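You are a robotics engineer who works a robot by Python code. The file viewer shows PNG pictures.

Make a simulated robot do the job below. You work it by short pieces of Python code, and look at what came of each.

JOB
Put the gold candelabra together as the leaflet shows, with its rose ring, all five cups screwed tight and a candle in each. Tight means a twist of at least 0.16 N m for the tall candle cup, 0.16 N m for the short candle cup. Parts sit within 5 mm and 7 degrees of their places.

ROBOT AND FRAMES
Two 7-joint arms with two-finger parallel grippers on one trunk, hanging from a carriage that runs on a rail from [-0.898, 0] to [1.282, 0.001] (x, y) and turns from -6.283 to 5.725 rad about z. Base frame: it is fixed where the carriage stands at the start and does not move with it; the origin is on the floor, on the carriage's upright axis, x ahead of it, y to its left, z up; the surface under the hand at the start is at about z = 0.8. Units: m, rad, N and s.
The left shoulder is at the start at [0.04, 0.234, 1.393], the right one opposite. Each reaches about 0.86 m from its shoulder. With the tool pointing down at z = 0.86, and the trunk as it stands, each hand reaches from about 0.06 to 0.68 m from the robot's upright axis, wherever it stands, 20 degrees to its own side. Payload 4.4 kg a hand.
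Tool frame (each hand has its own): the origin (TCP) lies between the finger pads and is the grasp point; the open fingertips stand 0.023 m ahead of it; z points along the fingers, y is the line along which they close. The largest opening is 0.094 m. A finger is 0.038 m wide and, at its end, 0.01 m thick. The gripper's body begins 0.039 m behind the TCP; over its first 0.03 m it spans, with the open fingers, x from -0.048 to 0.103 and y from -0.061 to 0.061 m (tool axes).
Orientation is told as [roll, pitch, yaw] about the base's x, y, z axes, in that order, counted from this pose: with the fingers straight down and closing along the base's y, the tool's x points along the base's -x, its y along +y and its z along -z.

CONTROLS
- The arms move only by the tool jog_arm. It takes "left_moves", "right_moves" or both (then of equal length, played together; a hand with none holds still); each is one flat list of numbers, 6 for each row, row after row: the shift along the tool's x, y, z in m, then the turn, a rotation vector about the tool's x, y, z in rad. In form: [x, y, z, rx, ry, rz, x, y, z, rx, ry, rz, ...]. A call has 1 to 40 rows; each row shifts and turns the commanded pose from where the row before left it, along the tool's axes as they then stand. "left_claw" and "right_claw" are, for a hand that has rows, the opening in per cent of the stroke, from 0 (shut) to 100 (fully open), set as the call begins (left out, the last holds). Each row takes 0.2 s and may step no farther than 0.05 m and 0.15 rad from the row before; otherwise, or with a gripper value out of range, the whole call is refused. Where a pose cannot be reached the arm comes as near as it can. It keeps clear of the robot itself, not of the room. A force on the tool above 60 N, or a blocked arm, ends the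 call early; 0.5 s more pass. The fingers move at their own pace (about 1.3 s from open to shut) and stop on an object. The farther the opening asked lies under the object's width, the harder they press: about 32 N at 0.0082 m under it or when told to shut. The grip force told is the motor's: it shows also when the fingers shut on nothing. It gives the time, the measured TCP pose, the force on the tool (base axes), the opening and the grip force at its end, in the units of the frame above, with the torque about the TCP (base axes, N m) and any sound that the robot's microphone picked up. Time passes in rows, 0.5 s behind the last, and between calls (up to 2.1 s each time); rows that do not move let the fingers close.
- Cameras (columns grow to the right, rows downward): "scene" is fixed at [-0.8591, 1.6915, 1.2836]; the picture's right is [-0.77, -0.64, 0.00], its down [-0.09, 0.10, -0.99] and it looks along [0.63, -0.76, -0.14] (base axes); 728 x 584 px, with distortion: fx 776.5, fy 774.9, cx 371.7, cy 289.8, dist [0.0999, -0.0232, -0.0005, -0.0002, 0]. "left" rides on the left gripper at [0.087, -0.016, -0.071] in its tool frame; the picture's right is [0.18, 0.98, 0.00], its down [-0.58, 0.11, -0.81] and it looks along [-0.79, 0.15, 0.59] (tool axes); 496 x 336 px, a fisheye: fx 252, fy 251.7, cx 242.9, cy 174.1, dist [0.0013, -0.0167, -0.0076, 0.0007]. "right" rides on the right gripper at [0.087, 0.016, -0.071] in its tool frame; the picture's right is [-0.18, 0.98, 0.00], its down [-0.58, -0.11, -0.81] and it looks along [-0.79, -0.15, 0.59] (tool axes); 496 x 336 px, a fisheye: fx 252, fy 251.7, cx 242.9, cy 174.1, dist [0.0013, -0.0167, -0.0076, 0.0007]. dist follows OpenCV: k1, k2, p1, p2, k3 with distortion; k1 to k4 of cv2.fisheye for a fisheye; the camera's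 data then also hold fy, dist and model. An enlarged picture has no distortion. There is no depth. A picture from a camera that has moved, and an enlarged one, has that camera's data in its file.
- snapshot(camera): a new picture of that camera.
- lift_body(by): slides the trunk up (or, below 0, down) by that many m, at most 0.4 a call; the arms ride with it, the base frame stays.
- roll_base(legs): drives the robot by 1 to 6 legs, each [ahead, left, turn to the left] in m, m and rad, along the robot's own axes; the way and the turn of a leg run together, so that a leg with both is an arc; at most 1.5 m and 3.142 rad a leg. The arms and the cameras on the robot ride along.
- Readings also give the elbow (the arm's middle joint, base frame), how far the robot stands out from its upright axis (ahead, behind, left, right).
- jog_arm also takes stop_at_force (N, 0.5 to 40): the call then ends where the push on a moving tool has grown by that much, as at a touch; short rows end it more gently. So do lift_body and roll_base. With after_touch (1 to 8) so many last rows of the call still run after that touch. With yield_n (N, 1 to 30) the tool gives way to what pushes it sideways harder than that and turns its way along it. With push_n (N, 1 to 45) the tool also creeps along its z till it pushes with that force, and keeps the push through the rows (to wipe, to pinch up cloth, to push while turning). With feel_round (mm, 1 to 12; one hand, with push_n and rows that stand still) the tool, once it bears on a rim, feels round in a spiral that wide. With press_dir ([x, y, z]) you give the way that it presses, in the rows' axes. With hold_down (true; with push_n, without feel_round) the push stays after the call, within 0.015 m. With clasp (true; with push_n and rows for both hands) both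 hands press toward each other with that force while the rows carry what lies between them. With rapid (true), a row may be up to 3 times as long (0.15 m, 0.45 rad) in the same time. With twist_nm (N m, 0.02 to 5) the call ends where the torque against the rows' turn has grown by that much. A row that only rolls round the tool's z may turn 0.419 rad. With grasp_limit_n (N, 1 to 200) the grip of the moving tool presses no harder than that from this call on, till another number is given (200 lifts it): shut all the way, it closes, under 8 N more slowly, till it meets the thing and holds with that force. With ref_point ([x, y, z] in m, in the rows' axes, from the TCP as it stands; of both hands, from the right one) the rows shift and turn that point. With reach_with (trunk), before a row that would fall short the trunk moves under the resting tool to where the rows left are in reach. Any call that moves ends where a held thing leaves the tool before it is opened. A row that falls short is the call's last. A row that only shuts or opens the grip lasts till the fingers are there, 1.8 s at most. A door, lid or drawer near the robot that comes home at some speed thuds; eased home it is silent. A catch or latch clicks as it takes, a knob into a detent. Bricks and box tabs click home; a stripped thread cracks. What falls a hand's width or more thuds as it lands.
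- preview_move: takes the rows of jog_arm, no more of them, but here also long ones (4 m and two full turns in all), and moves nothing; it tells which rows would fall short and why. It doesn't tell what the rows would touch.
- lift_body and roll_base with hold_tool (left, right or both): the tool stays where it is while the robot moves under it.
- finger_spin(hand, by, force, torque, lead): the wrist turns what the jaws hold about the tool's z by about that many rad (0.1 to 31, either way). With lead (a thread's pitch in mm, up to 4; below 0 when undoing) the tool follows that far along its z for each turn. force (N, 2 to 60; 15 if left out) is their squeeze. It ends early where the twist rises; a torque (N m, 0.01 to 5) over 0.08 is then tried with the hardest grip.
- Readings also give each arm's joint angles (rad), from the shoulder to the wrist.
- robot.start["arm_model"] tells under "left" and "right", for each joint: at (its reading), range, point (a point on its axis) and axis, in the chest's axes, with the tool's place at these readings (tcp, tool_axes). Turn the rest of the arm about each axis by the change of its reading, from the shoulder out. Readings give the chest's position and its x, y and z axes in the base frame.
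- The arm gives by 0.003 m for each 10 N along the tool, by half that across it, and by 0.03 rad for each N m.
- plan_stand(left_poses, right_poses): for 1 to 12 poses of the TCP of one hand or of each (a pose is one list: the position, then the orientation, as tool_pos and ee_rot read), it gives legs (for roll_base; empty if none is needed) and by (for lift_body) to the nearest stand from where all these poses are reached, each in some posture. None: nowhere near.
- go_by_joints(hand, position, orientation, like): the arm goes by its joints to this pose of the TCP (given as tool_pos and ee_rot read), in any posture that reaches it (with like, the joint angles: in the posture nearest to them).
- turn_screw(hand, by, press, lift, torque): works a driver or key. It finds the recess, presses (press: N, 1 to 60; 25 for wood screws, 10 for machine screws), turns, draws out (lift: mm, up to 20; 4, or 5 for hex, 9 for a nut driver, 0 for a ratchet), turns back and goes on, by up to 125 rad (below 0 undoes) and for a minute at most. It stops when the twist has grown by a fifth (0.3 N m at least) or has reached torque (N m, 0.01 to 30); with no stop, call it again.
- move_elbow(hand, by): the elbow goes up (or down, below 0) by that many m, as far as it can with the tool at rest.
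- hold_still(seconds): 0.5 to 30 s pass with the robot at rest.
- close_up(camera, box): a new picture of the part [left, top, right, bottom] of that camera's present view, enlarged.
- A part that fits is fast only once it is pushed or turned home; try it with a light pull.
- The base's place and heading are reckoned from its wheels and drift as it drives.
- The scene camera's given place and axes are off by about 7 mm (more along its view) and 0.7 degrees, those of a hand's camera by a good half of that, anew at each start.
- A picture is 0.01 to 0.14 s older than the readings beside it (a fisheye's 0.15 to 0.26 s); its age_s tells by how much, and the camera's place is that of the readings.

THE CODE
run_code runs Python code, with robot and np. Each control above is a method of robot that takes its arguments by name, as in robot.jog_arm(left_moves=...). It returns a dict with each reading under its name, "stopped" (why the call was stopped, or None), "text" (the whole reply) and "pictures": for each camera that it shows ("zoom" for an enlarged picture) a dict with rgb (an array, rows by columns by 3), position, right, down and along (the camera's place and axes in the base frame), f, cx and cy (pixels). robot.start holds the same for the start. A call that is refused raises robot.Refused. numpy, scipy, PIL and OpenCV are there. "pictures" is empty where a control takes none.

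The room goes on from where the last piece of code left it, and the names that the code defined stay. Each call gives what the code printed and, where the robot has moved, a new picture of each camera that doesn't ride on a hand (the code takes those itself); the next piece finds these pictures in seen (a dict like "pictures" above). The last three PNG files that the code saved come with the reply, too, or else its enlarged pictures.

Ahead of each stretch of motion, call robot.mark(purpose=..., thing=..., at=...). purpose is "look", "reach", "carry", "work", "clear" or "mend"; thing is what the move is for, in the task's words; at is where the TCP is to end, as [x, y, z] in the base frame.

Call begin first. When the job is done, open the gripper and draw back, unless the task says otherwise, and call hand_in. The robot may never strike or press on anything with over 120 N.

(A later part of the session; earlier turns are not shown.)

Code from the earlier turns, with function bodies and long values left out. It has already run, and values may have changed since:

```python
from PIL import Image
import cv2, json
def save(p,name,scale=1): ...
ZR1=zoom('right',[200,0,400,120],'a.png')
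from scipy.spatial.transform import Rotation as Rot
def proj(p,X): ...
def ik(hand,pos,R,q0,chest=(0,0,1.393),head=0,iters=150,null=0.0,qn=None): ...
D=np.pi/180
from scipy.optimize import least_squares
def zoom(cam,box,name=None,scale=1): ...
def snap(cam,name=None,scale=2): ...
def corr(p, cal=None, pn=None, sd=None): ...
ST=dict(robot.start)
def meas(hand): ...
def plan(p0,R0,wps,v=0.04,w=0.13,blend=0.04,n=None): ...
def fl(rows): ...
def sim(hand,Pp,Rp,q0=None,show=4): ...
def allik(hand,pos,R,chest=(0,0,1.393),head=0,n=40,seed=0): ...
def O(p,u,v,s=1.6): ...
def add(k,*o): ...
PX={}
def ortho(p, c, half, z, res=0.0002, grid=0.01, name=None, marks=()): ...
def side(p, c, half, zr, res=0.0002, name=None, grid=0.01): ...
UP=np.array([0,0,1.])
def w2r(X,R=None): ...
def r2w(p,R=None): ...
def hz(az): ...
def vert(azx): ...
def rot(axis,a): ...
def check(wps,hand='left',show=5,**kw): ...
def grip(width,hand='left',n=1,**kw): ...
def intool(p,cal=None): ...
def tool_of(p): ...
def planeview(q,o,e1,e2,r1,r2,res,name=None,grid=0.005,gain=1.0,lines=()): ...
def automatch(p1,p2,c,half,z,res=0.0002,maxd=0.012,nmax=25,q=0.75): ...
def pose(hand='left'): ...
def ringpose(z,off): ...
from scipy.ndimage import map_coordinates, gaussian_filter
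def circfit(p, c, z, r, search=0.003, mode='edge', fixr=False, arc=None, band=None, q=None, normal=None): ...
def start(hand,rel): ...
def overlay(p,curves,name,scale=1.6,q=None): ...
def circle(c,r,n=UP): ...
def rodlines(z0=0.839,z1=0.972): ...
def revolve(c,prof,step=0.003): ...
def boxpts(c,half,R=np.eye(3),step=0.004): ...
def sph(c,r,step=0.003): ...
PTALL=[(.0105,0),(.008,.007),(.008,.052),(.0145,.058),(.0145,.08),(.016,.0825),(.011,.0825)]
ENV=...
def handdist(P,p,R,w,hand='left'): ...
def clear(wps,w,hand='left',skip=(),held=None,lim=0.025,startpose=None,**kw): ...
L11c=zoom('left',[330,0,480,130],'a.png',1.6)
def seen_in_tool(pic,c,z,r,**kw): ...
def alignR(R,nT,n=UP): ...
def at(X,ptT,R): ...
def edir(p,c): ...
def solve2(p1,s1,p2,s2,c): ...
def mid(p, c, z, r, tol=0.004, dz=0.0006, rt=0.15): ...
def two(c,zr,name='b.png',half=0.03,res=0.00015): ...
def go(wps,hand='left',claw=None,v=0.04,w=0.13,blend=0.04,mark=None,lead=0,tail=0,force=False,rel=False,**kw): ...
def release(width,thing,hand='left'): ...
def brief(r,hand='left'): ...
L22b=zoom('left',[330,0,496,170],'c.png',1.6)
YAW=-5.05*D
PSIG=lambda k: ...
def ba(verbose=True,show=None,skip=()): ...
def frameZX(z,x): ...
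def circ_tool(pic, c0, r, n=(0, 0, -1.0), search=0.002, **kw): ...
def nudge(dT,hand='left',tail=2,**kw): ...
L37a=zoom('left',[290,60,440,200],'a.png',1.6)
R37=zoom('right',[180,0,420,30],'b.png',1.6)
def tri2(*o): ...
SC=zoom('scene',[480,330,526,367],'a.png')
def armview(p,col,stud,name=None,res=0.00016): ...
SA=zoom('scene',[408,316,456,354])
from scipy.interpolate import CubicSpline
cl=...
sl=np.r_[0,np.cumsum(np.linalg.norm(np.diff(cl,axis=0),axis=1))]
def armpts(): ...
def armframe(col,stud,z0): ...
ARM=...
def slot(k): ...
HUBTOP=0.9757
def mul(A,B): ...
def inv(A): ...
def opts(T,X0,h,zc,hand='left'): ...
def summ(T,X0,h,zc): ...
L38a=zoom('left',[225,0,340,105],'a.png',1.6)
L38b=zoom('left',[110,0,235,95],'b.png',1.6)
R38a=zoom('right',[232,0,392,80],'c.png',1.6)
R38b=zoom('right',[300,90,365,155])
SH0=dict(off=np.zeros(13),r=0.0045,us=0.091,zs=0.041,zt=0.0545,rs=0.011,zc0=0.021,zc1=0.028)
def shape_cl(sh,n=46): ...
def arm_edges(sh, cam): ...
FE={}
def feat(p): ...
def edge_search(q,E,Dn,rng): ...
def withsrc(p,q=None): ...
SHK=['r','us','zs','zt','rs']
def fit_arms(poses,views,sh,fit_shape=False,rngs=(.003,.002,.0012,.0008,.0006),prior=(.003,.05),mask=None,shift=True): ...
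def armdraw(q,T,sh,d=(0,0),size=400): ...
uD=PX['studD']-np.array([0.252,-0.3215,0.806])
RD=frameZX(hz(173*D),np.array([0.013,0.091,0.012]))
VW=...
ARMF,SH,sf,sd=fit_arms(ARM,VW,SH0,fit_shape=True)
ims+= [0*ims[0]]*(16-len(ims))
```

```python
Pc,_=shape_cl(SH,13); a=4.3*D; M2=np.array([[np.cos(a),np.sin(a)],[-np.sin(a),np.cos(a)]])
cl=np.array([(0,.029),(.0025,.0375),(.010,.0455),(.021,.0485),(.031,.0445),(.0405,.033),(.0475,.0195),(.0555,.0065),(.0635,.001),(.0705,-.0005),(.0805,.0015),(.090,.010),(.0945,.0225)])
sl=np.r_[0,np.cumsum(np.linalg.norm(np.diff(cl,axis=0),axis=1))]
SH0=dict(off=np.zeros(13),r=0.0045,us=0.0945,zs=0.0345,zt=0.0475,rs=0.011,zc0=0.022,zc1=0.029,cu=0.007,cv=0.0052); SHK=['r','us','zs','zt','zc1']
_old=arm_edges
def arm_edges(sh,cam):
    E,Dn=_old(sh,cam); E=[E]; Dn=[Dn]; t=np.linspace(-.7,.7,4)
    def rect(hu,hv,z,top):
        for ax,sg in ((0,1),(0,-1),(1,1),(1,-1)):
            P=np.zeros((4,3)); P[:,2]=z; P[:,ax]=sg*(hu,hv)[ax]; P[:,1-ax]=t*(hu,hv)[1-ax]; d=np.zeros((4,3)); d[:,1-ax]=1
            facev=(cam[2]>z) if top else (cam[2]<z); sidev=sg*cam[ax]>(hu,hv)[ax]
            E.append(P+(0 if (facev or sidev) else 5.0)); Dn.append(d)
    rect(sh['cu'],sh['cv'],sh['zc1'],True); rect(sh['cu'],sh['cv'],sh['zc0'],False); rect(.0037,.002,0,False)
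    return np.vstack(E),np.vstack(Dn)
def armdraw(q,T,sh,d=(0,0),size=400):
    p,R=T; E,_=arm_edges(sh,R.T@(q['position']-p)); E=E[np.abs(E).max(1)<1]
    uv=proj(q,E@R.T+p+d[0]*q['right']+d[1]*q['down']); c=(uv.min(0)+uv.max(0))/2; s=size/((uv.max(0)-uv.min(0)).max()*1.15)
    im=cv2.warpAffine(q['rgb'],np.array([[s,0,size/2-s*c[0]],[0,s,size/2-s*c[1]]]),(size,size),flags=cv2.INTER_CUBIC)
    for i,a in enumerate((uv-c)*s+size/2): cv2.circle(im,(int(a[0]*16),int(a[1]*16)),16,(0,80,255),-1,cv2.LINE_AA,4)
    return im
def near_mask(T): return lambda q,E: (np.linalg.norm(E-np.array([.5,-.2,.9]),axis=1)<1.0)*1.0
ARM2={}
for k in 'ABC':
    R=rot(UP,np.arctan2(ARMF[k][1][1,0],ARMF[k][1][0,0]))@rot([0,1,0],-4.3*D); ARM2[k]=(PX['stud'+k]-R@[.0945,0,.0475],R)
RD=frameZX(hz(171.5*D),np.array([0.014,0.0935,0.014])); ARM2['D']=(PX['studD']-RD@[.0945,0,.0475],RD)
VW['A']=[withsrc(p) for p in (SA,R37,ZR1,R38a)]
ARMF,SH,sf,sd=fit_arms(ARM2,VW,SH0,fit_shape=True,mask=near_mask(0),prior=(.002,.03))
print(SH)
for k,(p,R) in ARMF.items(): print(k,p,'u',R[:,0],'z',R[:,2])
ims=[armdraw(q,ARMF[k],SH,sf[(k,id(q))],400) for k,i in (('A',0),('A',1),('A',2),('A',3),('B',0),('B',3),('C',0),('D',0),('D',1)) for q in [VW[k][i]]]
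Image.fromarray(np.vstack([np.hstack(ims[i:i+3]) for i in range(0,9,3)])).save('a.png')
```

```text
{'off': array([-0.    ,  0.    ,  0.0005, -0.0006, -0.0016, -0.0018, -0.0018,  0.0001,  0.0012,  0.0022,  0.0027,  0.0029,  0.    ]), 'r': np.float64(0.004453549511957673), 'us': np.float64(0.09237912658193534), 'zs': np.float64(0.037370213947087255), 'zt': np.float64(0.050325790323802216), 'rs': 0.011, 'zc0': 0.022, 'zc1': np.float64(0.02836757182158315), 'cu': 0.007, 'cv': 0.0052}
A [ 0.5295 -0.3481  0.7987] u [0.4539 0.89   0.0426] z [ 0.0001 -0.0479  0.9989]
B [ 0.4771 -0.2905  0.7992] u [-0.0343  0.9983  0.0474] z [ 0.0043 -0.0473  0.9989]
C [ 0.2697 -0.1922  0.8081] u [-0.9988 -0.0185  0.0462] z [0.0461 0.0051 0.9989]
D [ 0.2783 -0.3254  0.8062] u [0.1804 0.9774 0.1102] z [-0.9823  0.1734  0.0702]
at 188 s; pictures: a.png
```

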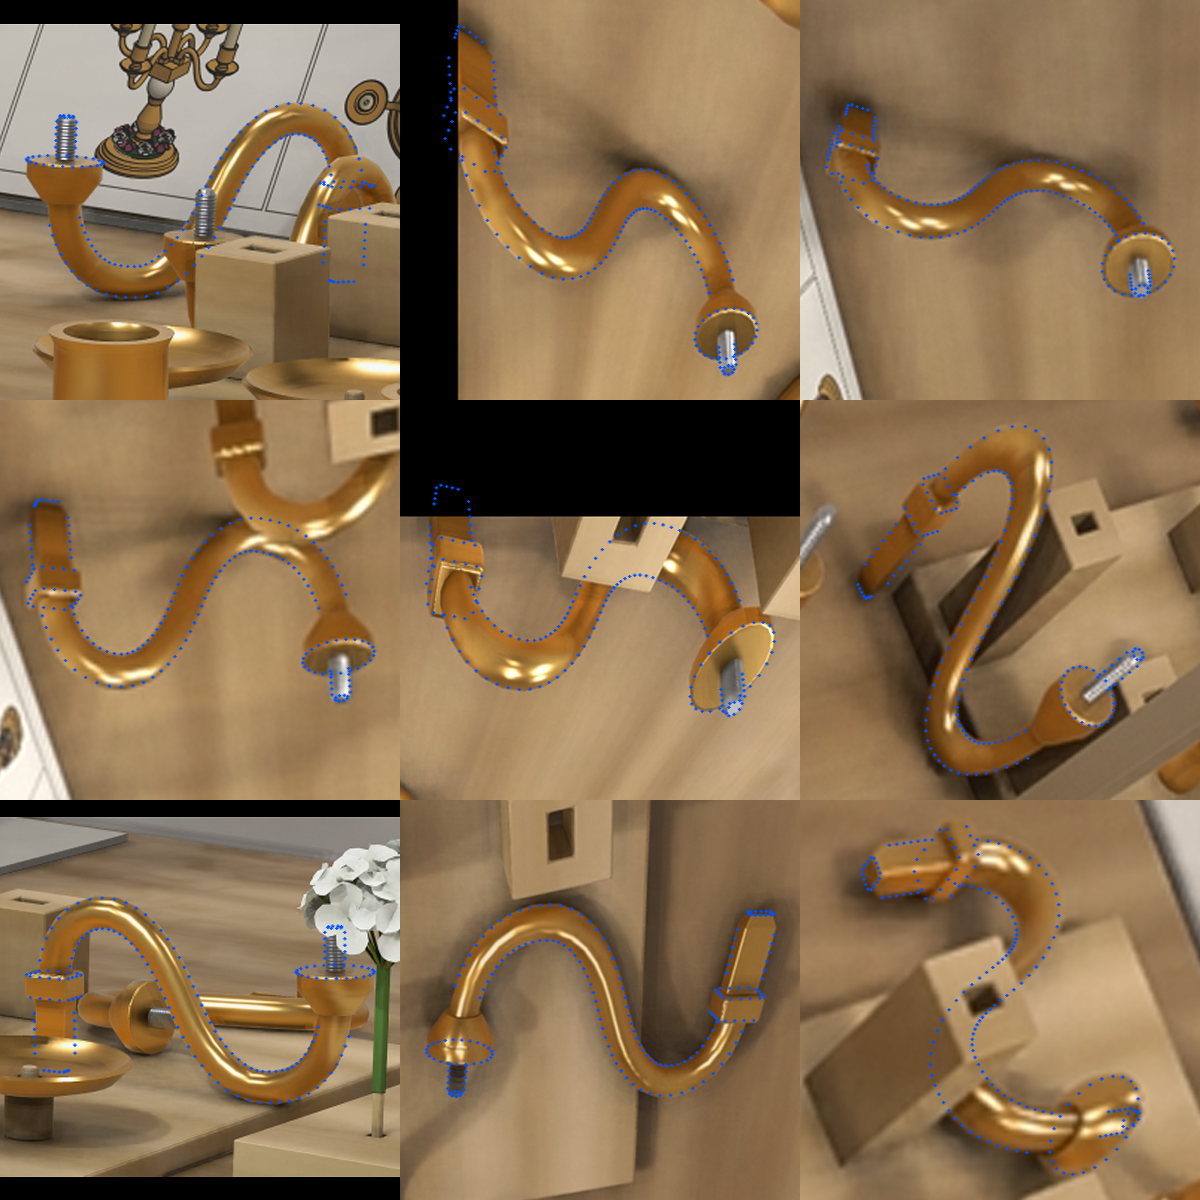

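```python
def armpts(sh):
    C,T=shape_cl(sh,70); N=np.cross(T,[0,1,0]); u=sh['us']; z=sh['zs']
    out=[boxpts(np.array([0,0,.011]),(.005,.003,.011),step=.003),boxpts(np.array([0,0,.025]),(.007,.006,.0033),step=.003),revolve(np.array([u,0,0]),[(.005,z-.012),(.011,z-.004),(.011,z),(.003,z),(.003,sh['zt']),(0,sh['zt'])])]
    for a in np.arange(0,6.28,np.pi/4): out.append(C+0.0045*(np.cos(a)*N+np.sin(a)*np.array([0,1.,0])))
    return np.vstack(out)
ARMP=armpts(SH); ROD=PX['rod'].copy()
for k,(p,R) in ARMF.items(): ENV['arm'+k]=ARMP@R.T+p
PCUP=[(.0105,0),(.0075,.007),(.008,.012),(.0145,.018),(.0145,.04),(.016,.043),(.012,.043)]; PDISH=[(.003,0),(.012,.001),(.028,.006),(.028,.008),(.003,.003)]
for i in range(4):
    ENV['cup%d'%i]=revolve(PX['cup%d'%i]-[0,0,.043],PCUP); ENV['dish%d'%(i+1)]=revolve(np.r_[PX['dish%d'%(i+1)][:2],0.822],PDISH); ENV['blk%d'%(i+1)]=boxpts(PX['blk%d'%(i+1)]-[0,0,.017],(.014,.014,.017))
ENV['flowers']=np.vstack([sph(np.array(c),0.025,.008) for c in ((0.10,-0.195,0.93),(0.10,-0.07,0.90),(0.10,-0.13,0.90),(0.04,-0.19,0.92),(0.04,-0.13,0.9))]); ENV['hoop']=circle([0.027,-0.287,0.942],0.105,(0,1,0))
def sim(hand,Pp,Rp,q0=None,show=4):
    q=np.array(ST[hand+'_joint angles'] if q0 is None else q0); ch=ST['chest position']; hd=ST['robot x, y, heading'][2]; best=(9,)
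    for i,(p,R) in enumerate(zip(Pp,Rp)):
        q,e,P=ik(hand,p,R,q,chest=ch,head=hd,iters=40)
        for k,E in ENV.items():
            a,b=P[3],P[5]; t=np.clip((E-a)@(b-a)/((b-a)@(b-a)),0,1); d=(np.linalg.norm(E-a-t[:,None]*(b-a),axis=1)-(0.07-0.025*np.minimum(t*3,1))).min()
            if d<best[0]: best=(round(float(d),3),k,i)
        if show and (i%show==0 or i==len(Pp)-1): print(i,p,np.round(q,2),round(e,4),'elbow',np.round(P[3],3))
    print('forearm clearance',best); return q
GV=(np.array([.03,0,.054]),np.diag([1.,-1,-1]))
GA=mul(ARMF['A'],GV); p,R=pose()
W=[(GA[0]+[-0.03,0.01,0.16],None),(GA[0]+[0,0,0.075],GA[1]),(GA[0]+[0,0,0.04],GA[1])]
clear(W+[GA],0.03); S0_=mul(slot(0),GV)
check(W+[GA,(GA[0]+[0,0,0.2],None),(S0_[0]+0.04*S0_[1][:,0]+[0,0,0.07],S0_[1]),S0_],show=4)
```

```text
clear(mm) of 55: {'armA': (10.2, 'f+', 51)}
0 [ 0.3383 -0.1974  1.1491] [ 1.29  0.27 -1.98  2.31  1.03 -1.42 -0.29] 0.0 elbow [ 0.659 -0.189  1.377]
4 [ 0.402  -0.2399  1.0999] [ 1.23  0.42 -1.97  2.13  1.01 -1.32 -0.21] 0.0 elbow [ 0.696 -0.143  1.361]
8 [ 0.4869 -0.2965  1.0342] [ 1.13  0.5  -1.89  1.79  1.06 -1.2  -0.07] 0.0 elbow [ 0.709 -0.109  1.337]
12 [ 0.5403 -0.3231  0.9352] [ 0.96  0.44 -1.82  1.37  1.08 -1.05  0.13] 0.0 elbow [ 0.679 -0.101  1.284]
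16 [ 0.5431 -0.324   0.9435] [ 0.99  0.45 -1.85  1.4   1.09 -1.04 -0.04] 0.0 elbow [ 0.684 -0.103  1.293]
20 [ 0.5901 -0.2841  1.0594] [ 1.22  0.71 -1.9   1.8   1.15 -1.13 -0.41] 0.0 elbow [ 0.756 -0.053  1.377]
24 [ 0.711  -0.1815  1.0735] [ 1.3   1.08 -2.    1.88  1.19 -0.99 -1.09] 0.0 elbow [0.794 0.071 1.425]
28 [ 0.7154 -0.1405  1.0087] [ 1.18  1.08 -2.06  1.79  1.09 -0.83 -1.22] 0.0 elbow [0.789 0.08  1.401]
forearm clearance (0.072, 'tall', 28)
28 every row is in reach
at 188 s; pictures: scene
```

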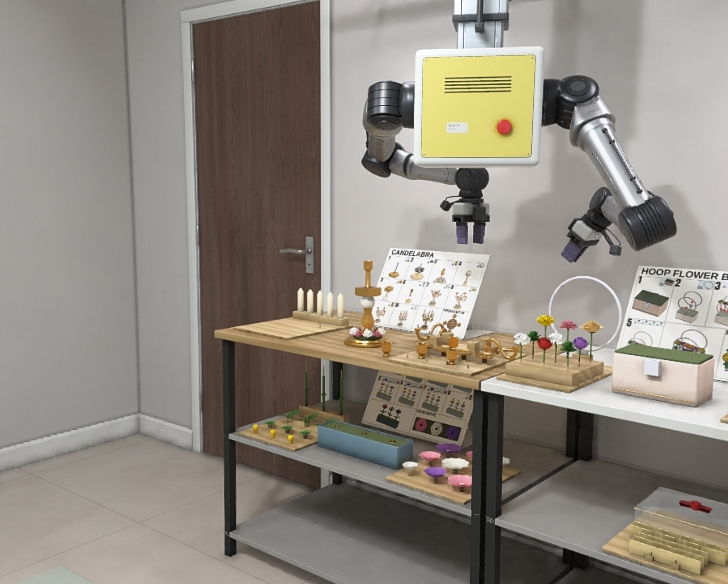

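```python
go(W,claw=0.028,v=0.035,tail=2,mark=('reach','candelabra arm 1 (step 7)'))
L39=snap('left','l.png'); L39a=zoom('left',[190,0,320,150],'a.png',1.6)
def finger_mask(pic,w):
    p,R=tool_of(pic)
    def m(q,E):
        ok=np.linalg.norm(E-p,axis=1)<1.0
        if q['src'] is not pic and q['src'].get('pose')!=pic['pose']: return ok*1.0
        return ok*~occl((E-p)@R,(q['position']-p)@R,w)
    return m
def occl(Q,c,w):
    hid=np.zeros(len(Q),bool)
    for lo,hi in (((-.0195,w/2-.0003,-.04),(.0195,w/2+.0135,.0235)),((-.0195,-w/2-.0135,-.04),(.0195,-w/2+.0003,.0235)),((-.026,-.062,-.09),(.026,.062,-.038))):
        d=Q-c; d=np.where(np.abs(d)<1e-9,1e-9,d); t1=(np.array(lo)-c)/d; t2=(np.array(hi)-c)/d
        a=np.minimum(t1,t2).max(1); b=np.maximum(t1,t2).min(1); hid|=(a<b)&(a<1)&(b>0)
    return hid
qa=withsrc(L39a); F,_,sf,sd=fit_arms({'A':ARMF['A']},{'A':[qa]},SH,mask=finger_mask(L39a,0.028),prior=([.002,.002,.0007],[.003,.003,.02]),shift=False)
print(F['A'][0]-ARMF['A'][0],Rot.from_matrix(ARMF['A'][1].T@F['A'][1]).as_rotvec()/D,sd[:6])
Image.fromarray(armdraw(qa,F['A'],SH,size=700)).save('b.png')
```

```text
t 191.0 stop:  | p [ 0.5418 -0.3248  0.8923] rpy [  -1.4    2.4 -117.2] F [0.2, -0.4, 0.2] T [-0.01, -0.05, 0.0] w 0.0277 0.1 
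   q [0.892, 0.374, -1.815, 1.201, 1.093, -0.977, 0.066] elbow [0.6572, -0.1015, 1.2617] chest z 1.4918
    {'left_mean force': [0.13, -0.03, 0.19]}
   off aim mm [-1.3 -0.8 -1.6] mrad [ 1.   2.3 -3.6]
[-0.0026 -0.0018  0.0003] [-0.1661  0.062  -0.1835] [0.0001 0.0002 0.0003 0.0015 0.0024 0.0009]
at 191 s; pictures: scene, l.png, a.png, b.png
```

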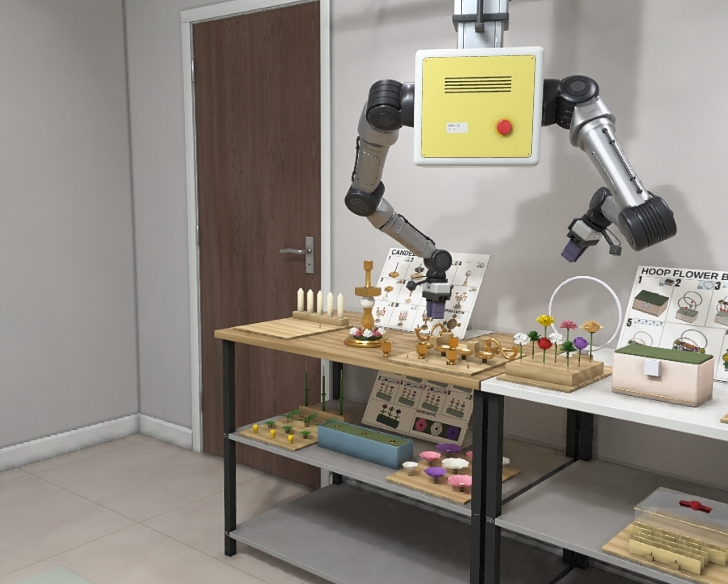

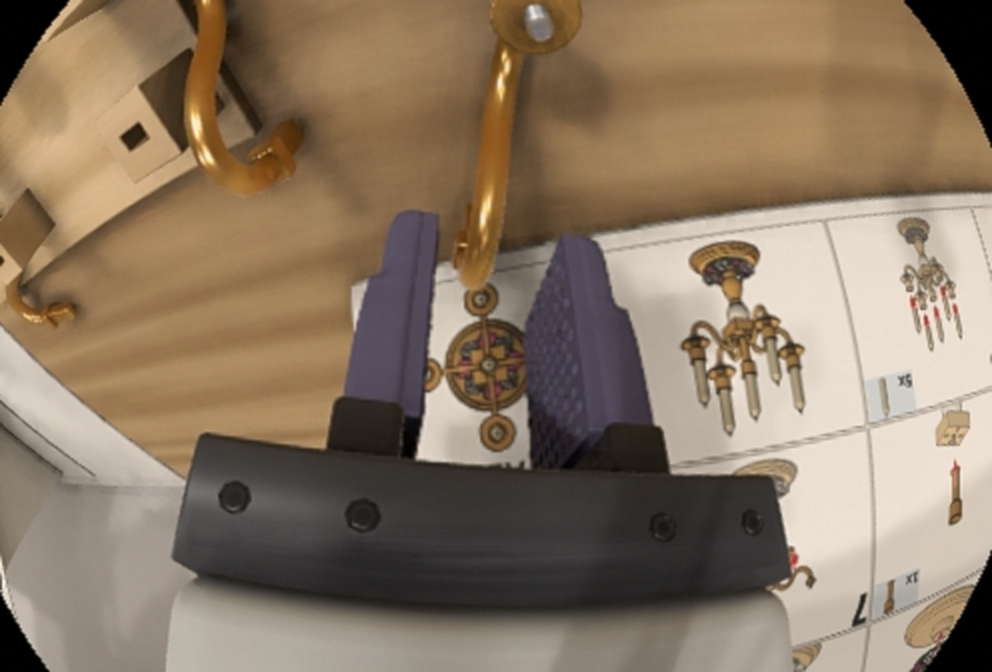

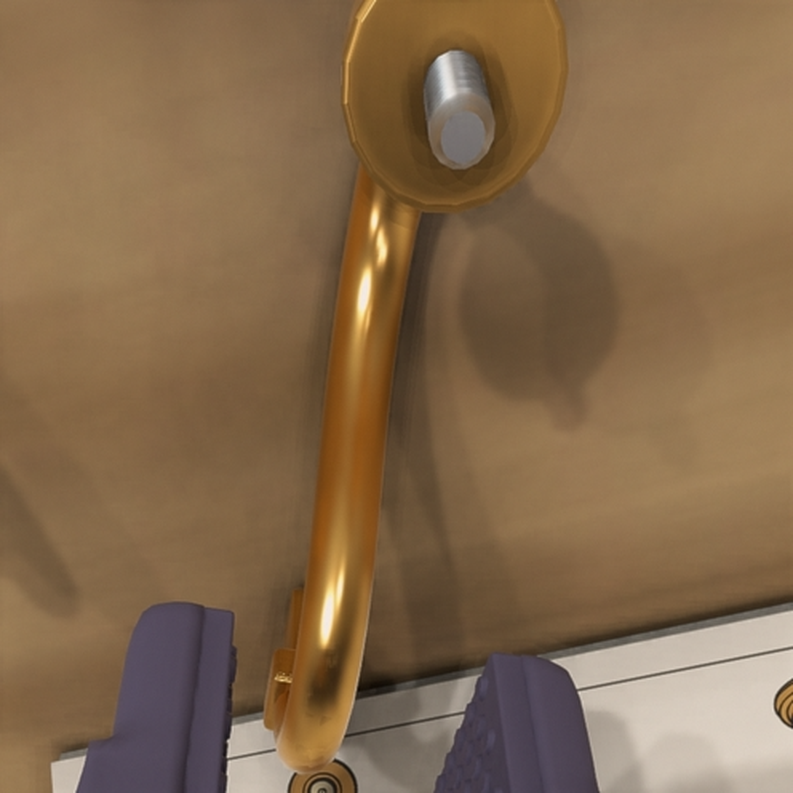

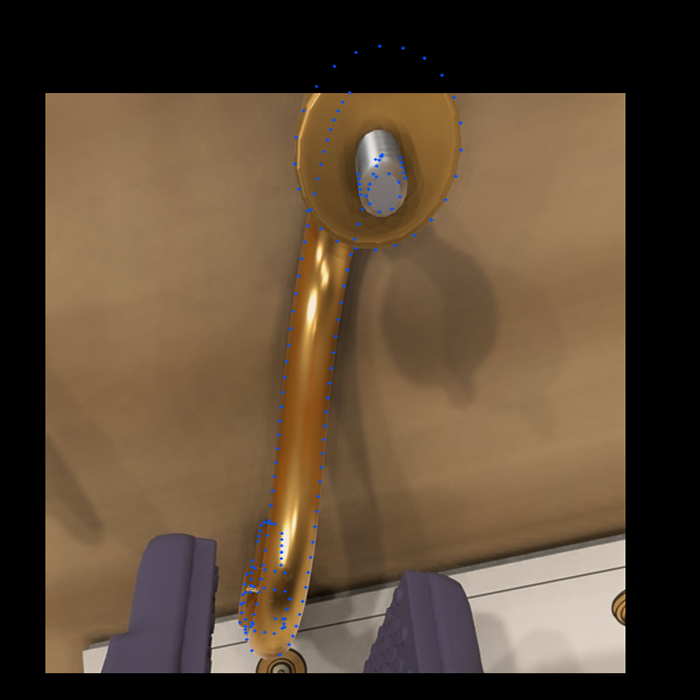

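```python
GA=mul(F['A'],GV)
go([(GA[0]+[0,0,0.025],GA[1]),GA],v=0.012,blend=0.005,rel=True,tail=2,mark=('reach','candelabra arm 1 (step 7)'))
def arm_in_hand(T0,w,prior=([.002,.002,.0007],[.003,.003,.02]),name='b.png',boxes=([170,0,330,200],[225,0,335,60]),rngs=(.003,.002,.0012,.0008,.0006)):
    pics=[zoom('left',b) for b in boxes]; qs=[withsrc(p_,intool(p_)) for p_ in pics]
    def m(q,E): return (np.abs(E).max(1)<1)*~occl(E,q['position'],w)*1.0
    F_,_,sf,sd=fit_arms({'x':T0},{'x':qs},SH,mask=m,prior=prior,shift=False,rngs=rngs)
    if name: Image.fromarray(np.hstack([armdraw(q,F_['x'],SH,size=600) for q in qs])).save(name)
    T=F_['x']; print('arm in hand',T[0],'change mm',np.round((T[0]-T0[0])*1000,1),'deg',np.round(Rot.from_matrix(T0[1].T@T[1]).as_rotvec()/D,2),'sd',np.round(sd[:6]*1000,1))
    return T
TA=arm_in_hand(inv(GV),0.028)
```

```text
t 192.7 stop:  | p [ 0.5408 -0.325   0.8568] rpy [  -1.2    2.2 -117.2] F [0.0, 0.5, -0.2] T [-0.01, 0.01, 0.02] w 0.0277 0.0 
   q [0.827, 0.3, -1.803, 1.028, 1.096, -0.908, -0.01] elbow [0.6254, -0.1074, 1.2378] chest z 1.4918
    {'left_mean force': [-0.1, -0.19, -0.27]}
   off aim mm [0.3 0.7 2.7] mrad [-1.5  2.1 -0.2]
arm in hand [-0.0295  0.0005  0.055 ] change mm [0.5 0.5 1. ] deg [ 0.25 -0.09  0.28] sd [0.1 0.1 0.1 1.3 1.8 0.8]
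at 193 s; pictures: scene, b.png
```

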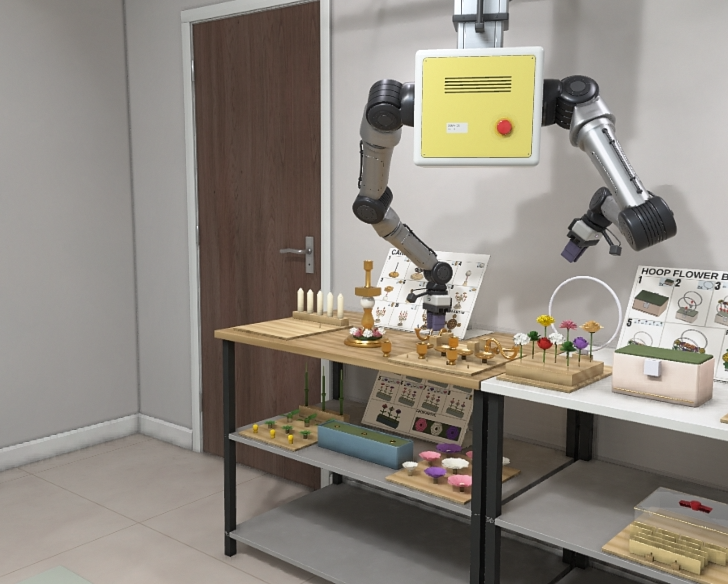

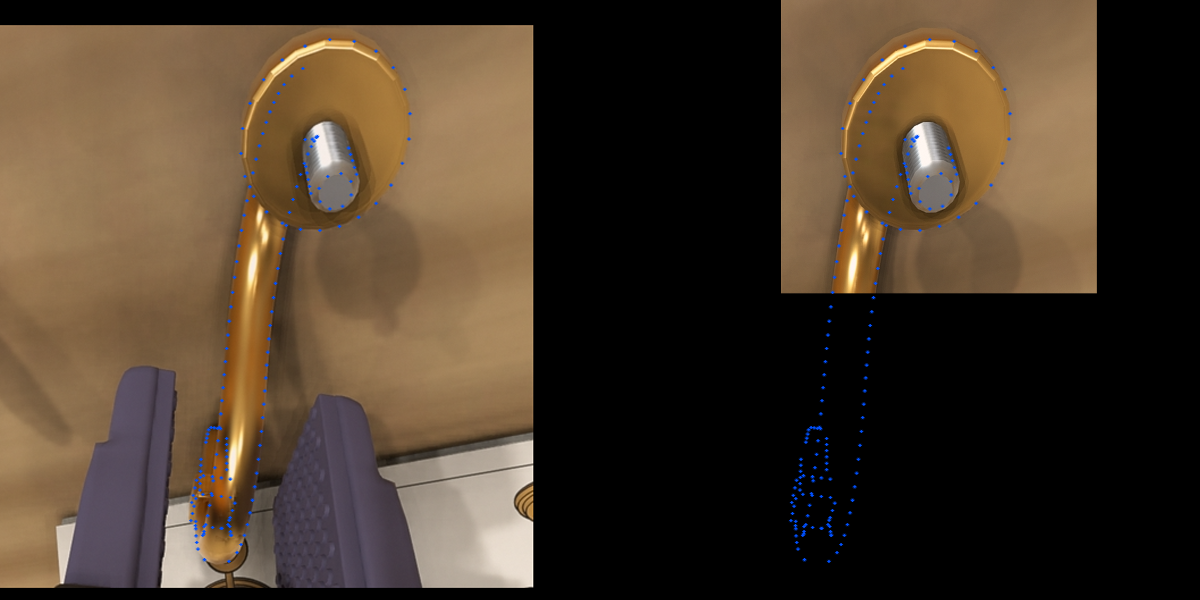

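```python
grip(0,grasp_limit_n=30,n=2)
TA=arm_in_hand(TA,0.008,prior=([.001,.001,.0007],[.01,.01,.01]))
ENV.pop('armA'); heldA=ARMP@TA[1].T+TA[0]
def hand_for(Tpart,TT,up=0.): return mul((Tpart[0]+[0,0,up],Tpart[1]),inv(TT))
def slot(k): a=YAW+k*np.pi/2; return np.r_[ROD[:2],HUBTOP-0.022]+0.019*hz(a),rot(UP,a)
YAW=-5.3*D
p,R=pose(); H=hand_for(slot(0),TA,0.028)
W=[(p+[0,0,0.06],R),((0.64,-0.285,1.045),None),((0.735,-0.215,1.055),None),(H[0]+0.012*H[1][:,0]+[0,-0.01,0.008],H[1]),H]
clear(W+[hand_for(slot(0),TA)],0.009,held=heldA,blend=0.04); check(W,show=0)
```

```text
t 193.9 stop:  | p [ 0.5407 -0.325   0.8569] rpy [  -1.2    2.3 -117.2] F [0.6, -0.5, -0.2] T [0.01, 0.0, -0.01] w 0.0091 32.0 
   q [0.827, 0.3, -1.805, 1.028, 1.096, -0.908, -0.01] elbow [0.6254, -0.1074, 1.2378] chest z 1.4918
    {'left_mean force': [-0.17, -0.18, -0.06]}
arm in hand [-0.0291  0.0002  0.055 ] change mm [ 0.4 -0.3 -0. ] deg [-0.38 -0.57 -0.13] sd [0.2 0.1 0.4 2.8 4.3 2.5]
clear(mm) of 59: {'held/hub': (0.3, '', 58), 'held/tall': (1.7, '', 58), 'held/ball': (4.8, '', 58), 'held/rod': (6.4, '', 58), 'tall': (8.1, 'rail', 56), 'hub': (10.0, 'f+', 58), 'held/leaflet': (18.7, '', 0)}
forearm clearance (0.077, 'tall', 0)
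14 every row is in reach
at 194 s; pictures: scene, b.png
```

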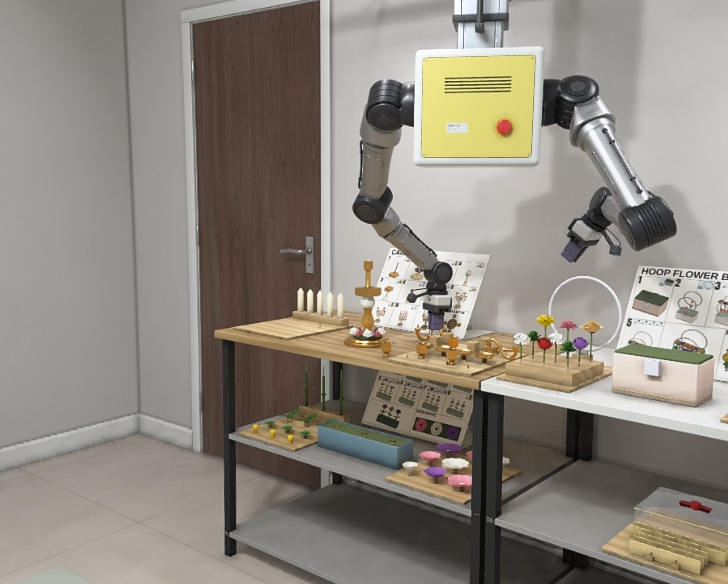

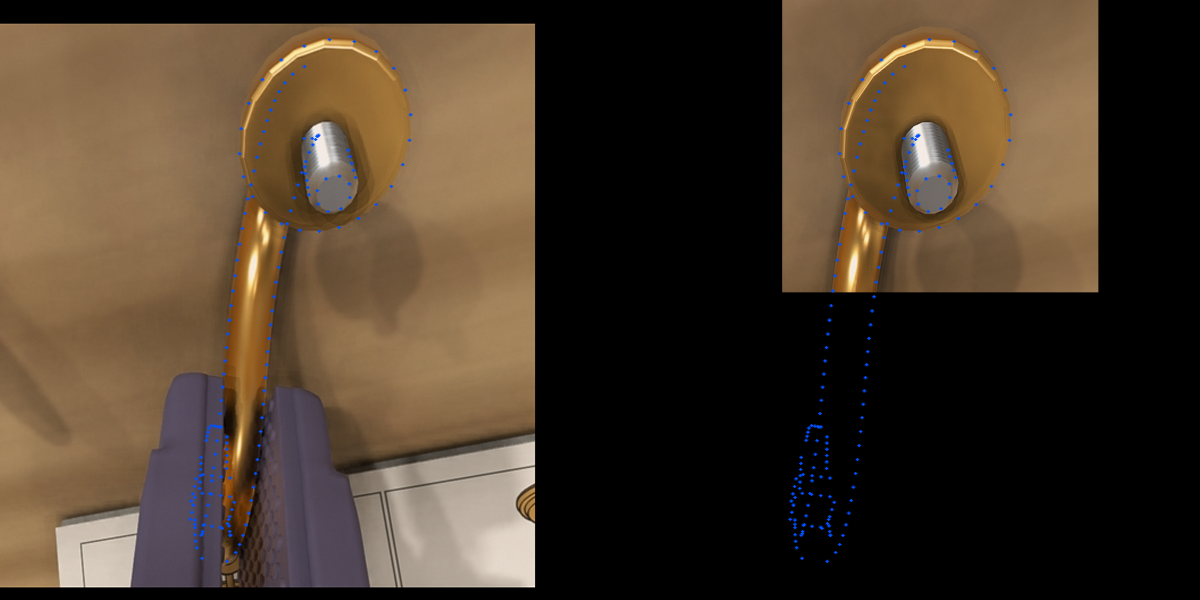

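```python
TA=(np.array([-0.0294,0,0.055]),inv(GV)[1]@rot([0,1,0],-0.2*D)); heldA=ARMP@TA[1].T+TA[0]
H=hand_for(slot(0),TA,0.028)
W=[(p+[0,0,0.06],R),((0.64,-0.285,1.05),None),((0.735,-0.215,1.06),None),(H[0]+0.012*H[1][:,0]+[0,-0.01,0.012],H[1]),H]
clear(W,0.009,held=heldA,blend=0.04)
go(W,v=0.028,tail=2,mark=('carry','candelabra arm 1 (step 7)'))
def hubedges():
    Ry=rot(UP,YAW); c=np.r_[ROD[:2],HUBTOP]; sq=lambda hu,hv,o=0,R=Ry,z=0: np.array([[o+hu,hv,z],[o-hu,hv,z],[o-hu,-hv,z],[o+hu,-hv,z],[o+hu,hv,z]])@R.T+c
    return [(sq(.029,.029),1),(sq(.029,.029,z=-.023),1)]+[(sq(.0057,.0037,.019,rot(UP,YAW+k*np.pi/2)),1) for k in range(4)]
def tenon(T):
    sq=lambda hu,hv,z: np.array([[hu,hv,z],[-hu,hv,z],[-hu,-hv,z],[hu,-hv,z],[hu,hv,z]])@T[1].T+T[0]
    return [sq(.0037,.002,0),sq(.005,.003,.0035),sq(.007,.0065,.022)]
S40,R40=two(np.r_[ROD[:2],0],(0.945,1.045),half=0.05,res=0.00018)
L40=zoom('left',[150,60,350,260]); Tw=mul(pose(),TA)
overlay(L40,hubedges()+tenon(Tw),'a.png')
```

```text
clear(mm) of 56: {'held/tall': (3.9, '', 55), 'held/hub': (6.2, '', 55), 'held/rod': (9.4, '', 55), 'tall': (13.9, 'f+', 55), 'held/leaflet': (18.5, '', 0)}
t 198.0 stop:  | p [ 0.7161 -0.1407  1.0358] rpy [ -0.3  -0.4 174.9] F [0.2, -0.6, -0.3] T [0.03, 0.0, -0.01] w 0.009 31.8 
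   q [1.21, 1.124, -2.023, 1.861, 1.122, -0.901, -1.248] elbow [0.7932, 0.0969, 1.4114] chest z 1.4911
    {'left_mean force': [0.04, 0.11, -1.08]}
   off aim mm [ 1.2 -0.  -0.8] mrad [5.2 2.3 3.3]
at 198 s; pictures: scene, b.png, a.png
```

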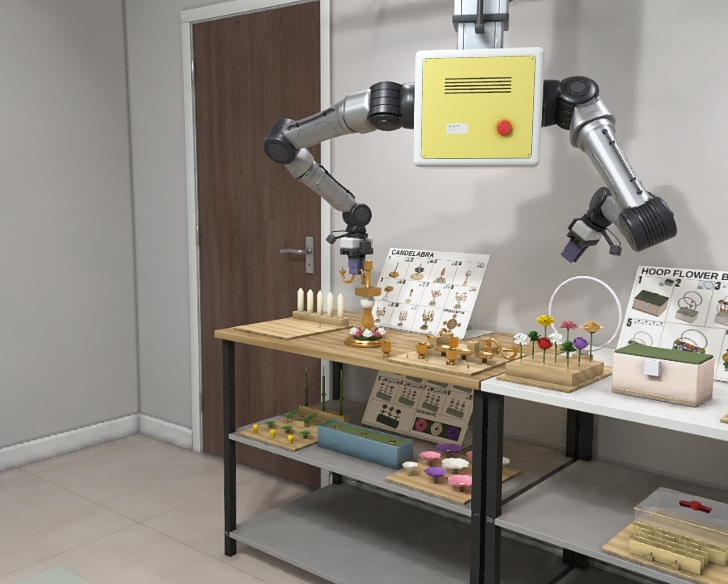

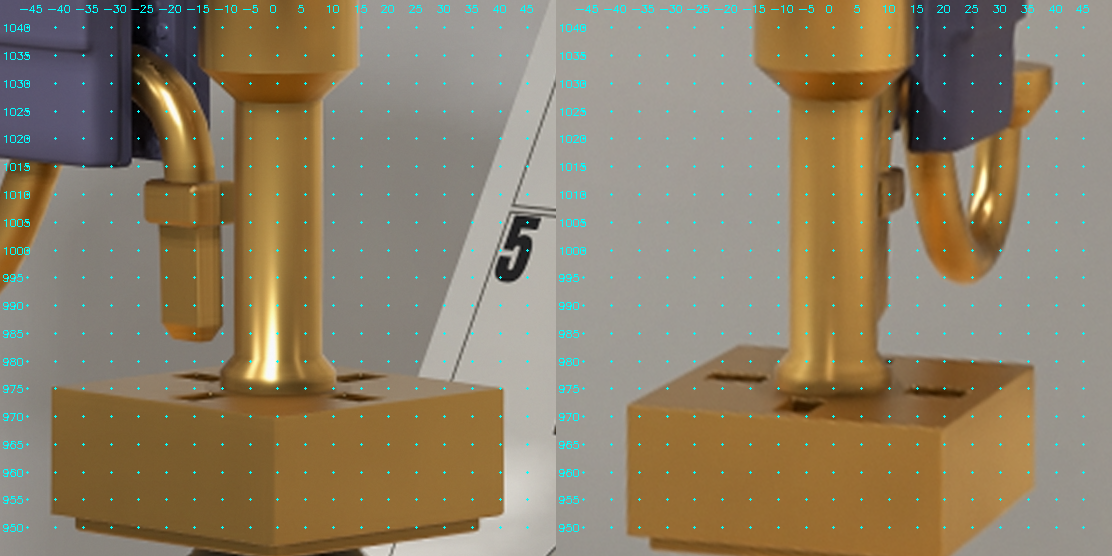

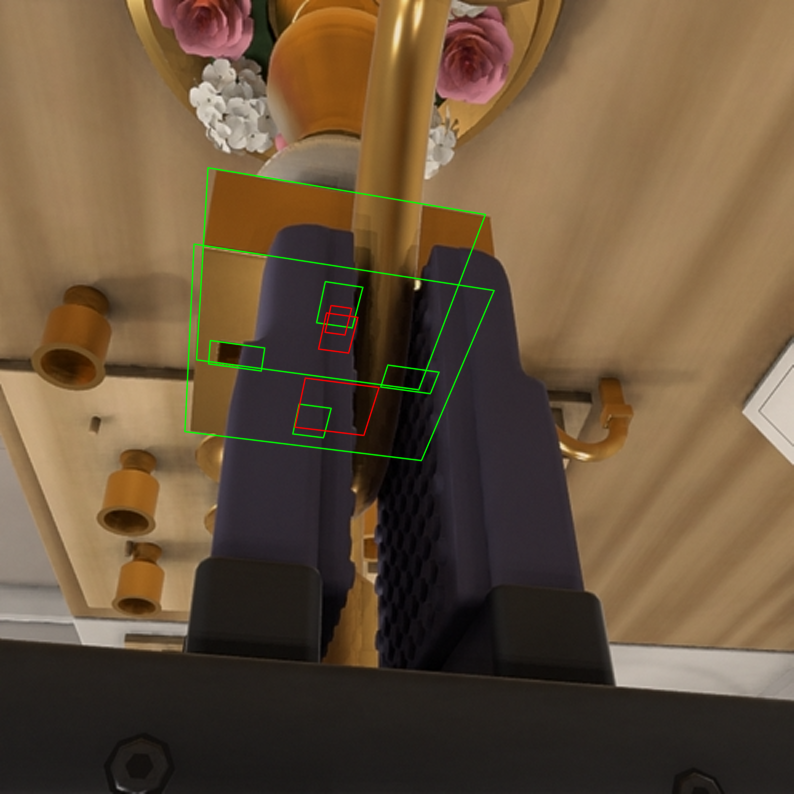

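```python
def hub_edges(cam):
    Ry=rot(UP,YAW); c=np.r_[ROD[:2],HUBTOP]; cl_=Ry.T@(cam-c); E=[];Dn=[]; t=np.linspace(-.93,.93,16)
    for ax,sg in ((0,1),(0,-1),(1,1),(1,-1)):
        vis=sg*cl_[ax]>.031
        for z in ([0,-.023] if vis else [0]):
            P=np.zeros((16,3)); P[:,2]=z; P[:,ax]=sg*.029; P[:,1-ax]=t*.029; d=np.zeros((16,3)); d[:,1-ax]=1; E.append(P); Dn.append(d)
    for sx in(-1,1):
        for sy in(-1,1):
            if (sx*cl_[0]>.031) or (sy*cl_[1]>.031): E.append(np.array([[sx*.029,sy*.029,z] for z in np.linspace(-.021,-.002,6)])); Dn.append(np.tile(UP,(6,1)))
    return np.vstack(E)@Ry.T+c,np.vstack(Dn)@Ry.T
def fit_shift(q,E,Dn,ok,sig=(.003,.003,.001,.004),rngs=(.003,.002,.001,.0006),name=None):
    E=E[ok]; Dn=Dn[ok]; c=E.mean(0); x=np.zeros(4); sig=np.array(sig)
    mv=lambda x:(E-np.r_[ROD[:2],0])@rot(UP,x[3]).T+np.r_[ROD[:2],0]+x[:3]
    for rng in rngs:
        U,n,wt,sc=edge_search(q,mv(x),Dn,rng)
        def res(x):
            e=((proj(q,mv(x))-U)*n).sum(1)/np.maximum(sc*.00025,.6); return np.r_[wt*np.sign(e)*np.sqrt(2*np.log1p(e*e/2)),x/sig]
        o=least_squares(res,x,x_scale=sig); x=o.x
    if name:
        im=cv2.resize(q['rgb'],None,fx=1.6,fy=1.6,interpolation=cv2.INTER_CUBIC)
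        for a in (proj(q,mv(x))+.5)*1.6-.5: cv2.circle(im,(int(a[0]*16),int(a[1]*16)),20,(0,80,255),-1,cv2.LINE_AA,4)
        Image.fromarray(im).save(name)
    return x,np.sqrt(np.diag(np.linalg.inv(o.jac.T@o.jac)))
def hidden_by(q,E,clouds,px=0.002):
    from scipy.spatial import cKDTree
    P=np.vstack(clouds)-q['position']; dP=np.linalg.norm(P,axis=1); V=E-q['position']; dE=np.linalg.norm(V,axis=1); tr=cKDTree(P/dP[:,None])
    return np.array([any(dP[j]<d-0.004 for j in tr.query_ball_point(v/d,px/0.12)) for v,d in zip(V,dE)])
def hub_seen(pic,w,clouds,name='a.png',**kw):
    q=withsrc(pic); p,R=tool_of(pic); E,Dn=hub_edges(q['position'])
    ok=~occl((E-p)@R,(q['position']-p)@R,w)&~hidden_by(q,E,clouds)
    x,sd=fit_shift(q,E,Dn,ok,name=name,**kw); print('hub seen shifted by',np.round(x*1000,2),'+-',np.round(sd*1000,2),ok.sum()); return x
ENV['tall']=revolve(np.r_[ROD[:2],HUBTOP],PTALL)
x=hub_seen(L40,0.009,[ARMP@Tw[1].T+Tw[0],ENV['tall']])
print('left cam: peg - slot',Tw[0]-(slot(0)[0]+x[:3]),' side views',solve2(S40,-0.0021,R40,-0.0011,ROD))
```

```text
hub seen shifted by [-1.38 -1.35 -1.12 -4.33] +- [0.3  0.07 0.38 2.11] 41
left cam: peg - slot [0.0024 0.0015 0.0284]  side views [0.0015 0.0015 0.    ]
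at 198 s; pictures: a.png
```

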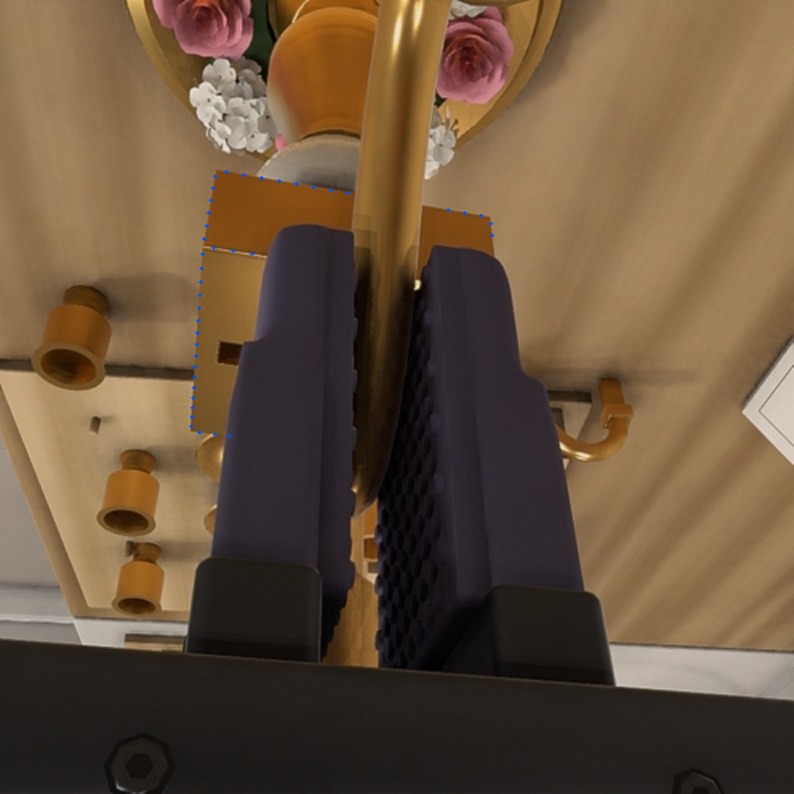

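```python
def fine(err,down,ptT,thing,dR=None,first=0.003,v=0.003,sf=8,purpose='carry',**kw):
    # shift a held point by -err, turn about it by dR, then go straight down
    p,R=start('left',True); pm,Rm=pose(); b=pm+Rm@ptT-np.r_[err[:2],0]
    dR=np.eye(3) if dR is None else dR; Rt=dR@R; pt=Rt.T@(dR@Rm@ptT)
    return go([(at(b-[0,0,first],pt,Rt),Rt),(at(b-[0,0,down],pt,Rt),Rt)],v=v,blend=0.001,rel=True,mark=(purpose,thing),stop_at_force=sf,**kw)
YAW=-5.45*D
dR=Rot.from_rotvec(0.7*Rot.from_matrix(slot(0)[1]@Tw[1].T).as_rotvec()).as_matrix()
fine(np.array([0.0018,0.0015]),0.031,TA[0],'candelabra arm 1 (step 7)',dR)
S41,R41=two(np.r_[ROD[:2],0],(0.945,1.045),half=0.05,res=0.00018)
print(mul(pose(),TA)[0]-slot(0)[0])
```

```text
t 200.8 stop: stopped in row 11 (left hand): the force on the tool changed by as much as was asked; the commanded pose now lies on the row's line, as far along as the tool got | p [ 0.7129 -0.1414  1.0135] rpy [  0.1  -0.  174.4] F [0.0, -0.4, 0.5] T [0.03, 0.0, -0.03] w 0.009 32.2 
   q [1.161, 1.086, -2.023, 1.812, 1.087, -0.859, -1.232] elbow [0.7867, 0.0826, 1.4001] chest z 1.491
   off aim mm [-1.3  0.7  8.6] mrad [-1.  -2.3 -2.4]
[-0.0018 -0.0007  0.0048]
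at 201 s; pictures: scene, b.png
```

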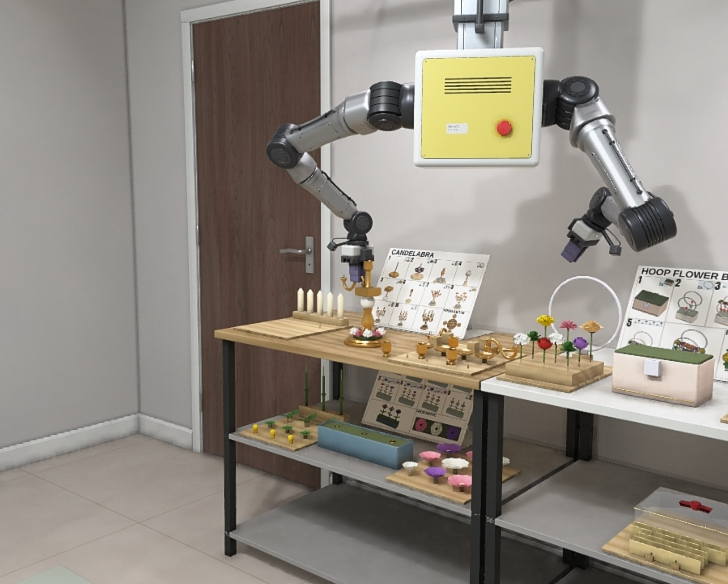

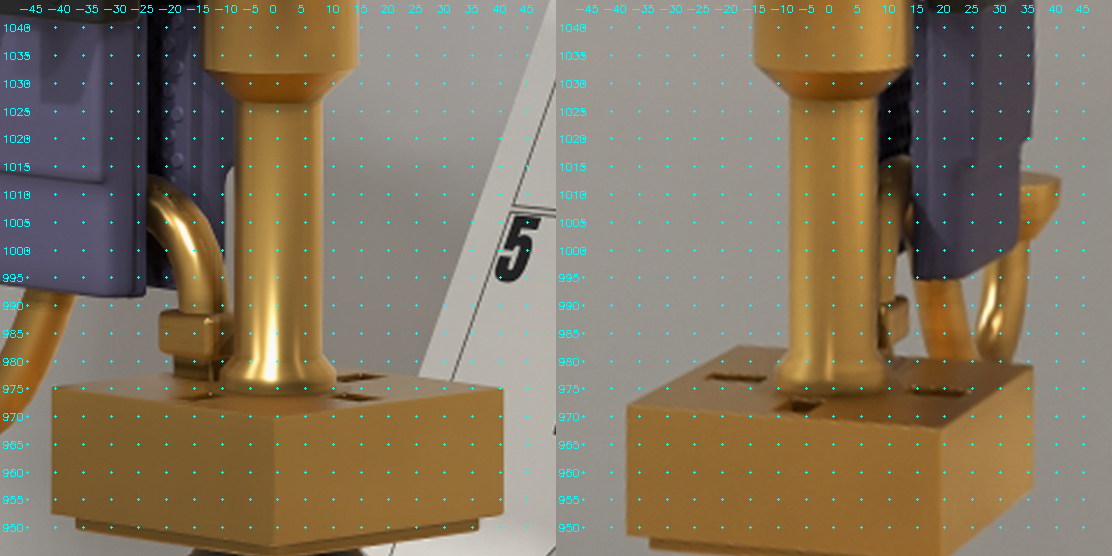

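```python
def stud_in_hand(T):
    c0=T[0]+T[1]@[SH['us'],0,SH['zs']]; pic=zoom('left',[225,0,335,60]); n=T[1][:,2]
    cc,rr,_=circfit(pic,c0,c0[2],0.0108,q=intool(pic),normal=n,band=0.0004,search=0.002)
    t0=T[0]+T[1]@[SH['us'],0,SH['zt']]; ct,rt,_=circfit(pic,t0,t0[2],0.002,q=intool(pic),normal=n,band=0.0002,search=0.0012)
    print('seat moved',np.round((cc-c0)*1000,2),'r',round(rr*1000,2),'tip moved',np.round((ct-t0)*1000,2),round(rt*1000,2))
stud_in_hand(TA)
fine(np.zeros(2),0.011,TA[0],'candelabra arm 1 (step 7)',first=0.001,v=0.0015,sf=20,purpose='work')
S42,R42=two(np.r_[ROD[:2],0],(0.945,1.045),half=0.05,res=0.00018)
print(mul(pose(),TA)[0]-slot(0)[0]); stud_in_hand(TA)
```

```text
seat moved [-0.54 -0.06  0.  ] r 10.8 tip moved [-0.6   0.21  0.  ] 2.1
t 202.9 stop: stopped in row 8 (left hand): the force on the tool changed by as much as was asked; the commanded pose now lies on the row's line, as far along as the tool got | p [ 0.7127 -0.1417  1.0135] rpy [  0.1   0.  174.4] F [1.0, 1.6, 1.5] T [0.05, 0.02, -0.08] w 0.009 31.3 
   q [1.157, 1.084, -2.019, 1.812, 1.086, -0.862, -1.232] elbow [0.7867, 0.0826, 1.4001] chest z 1.4909
   off aim mm [-0.2 -0.3 11. ] mrad [ 0.4 -1.  -0.6]
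[-0.002  -0.0009  0.0047]
seat moved [-0.54  0.19  0.  ] r 10.8 tip moved [-0.66  0.48  0.  ] 2.1
at 203 s; pictures: scene, b.png
```

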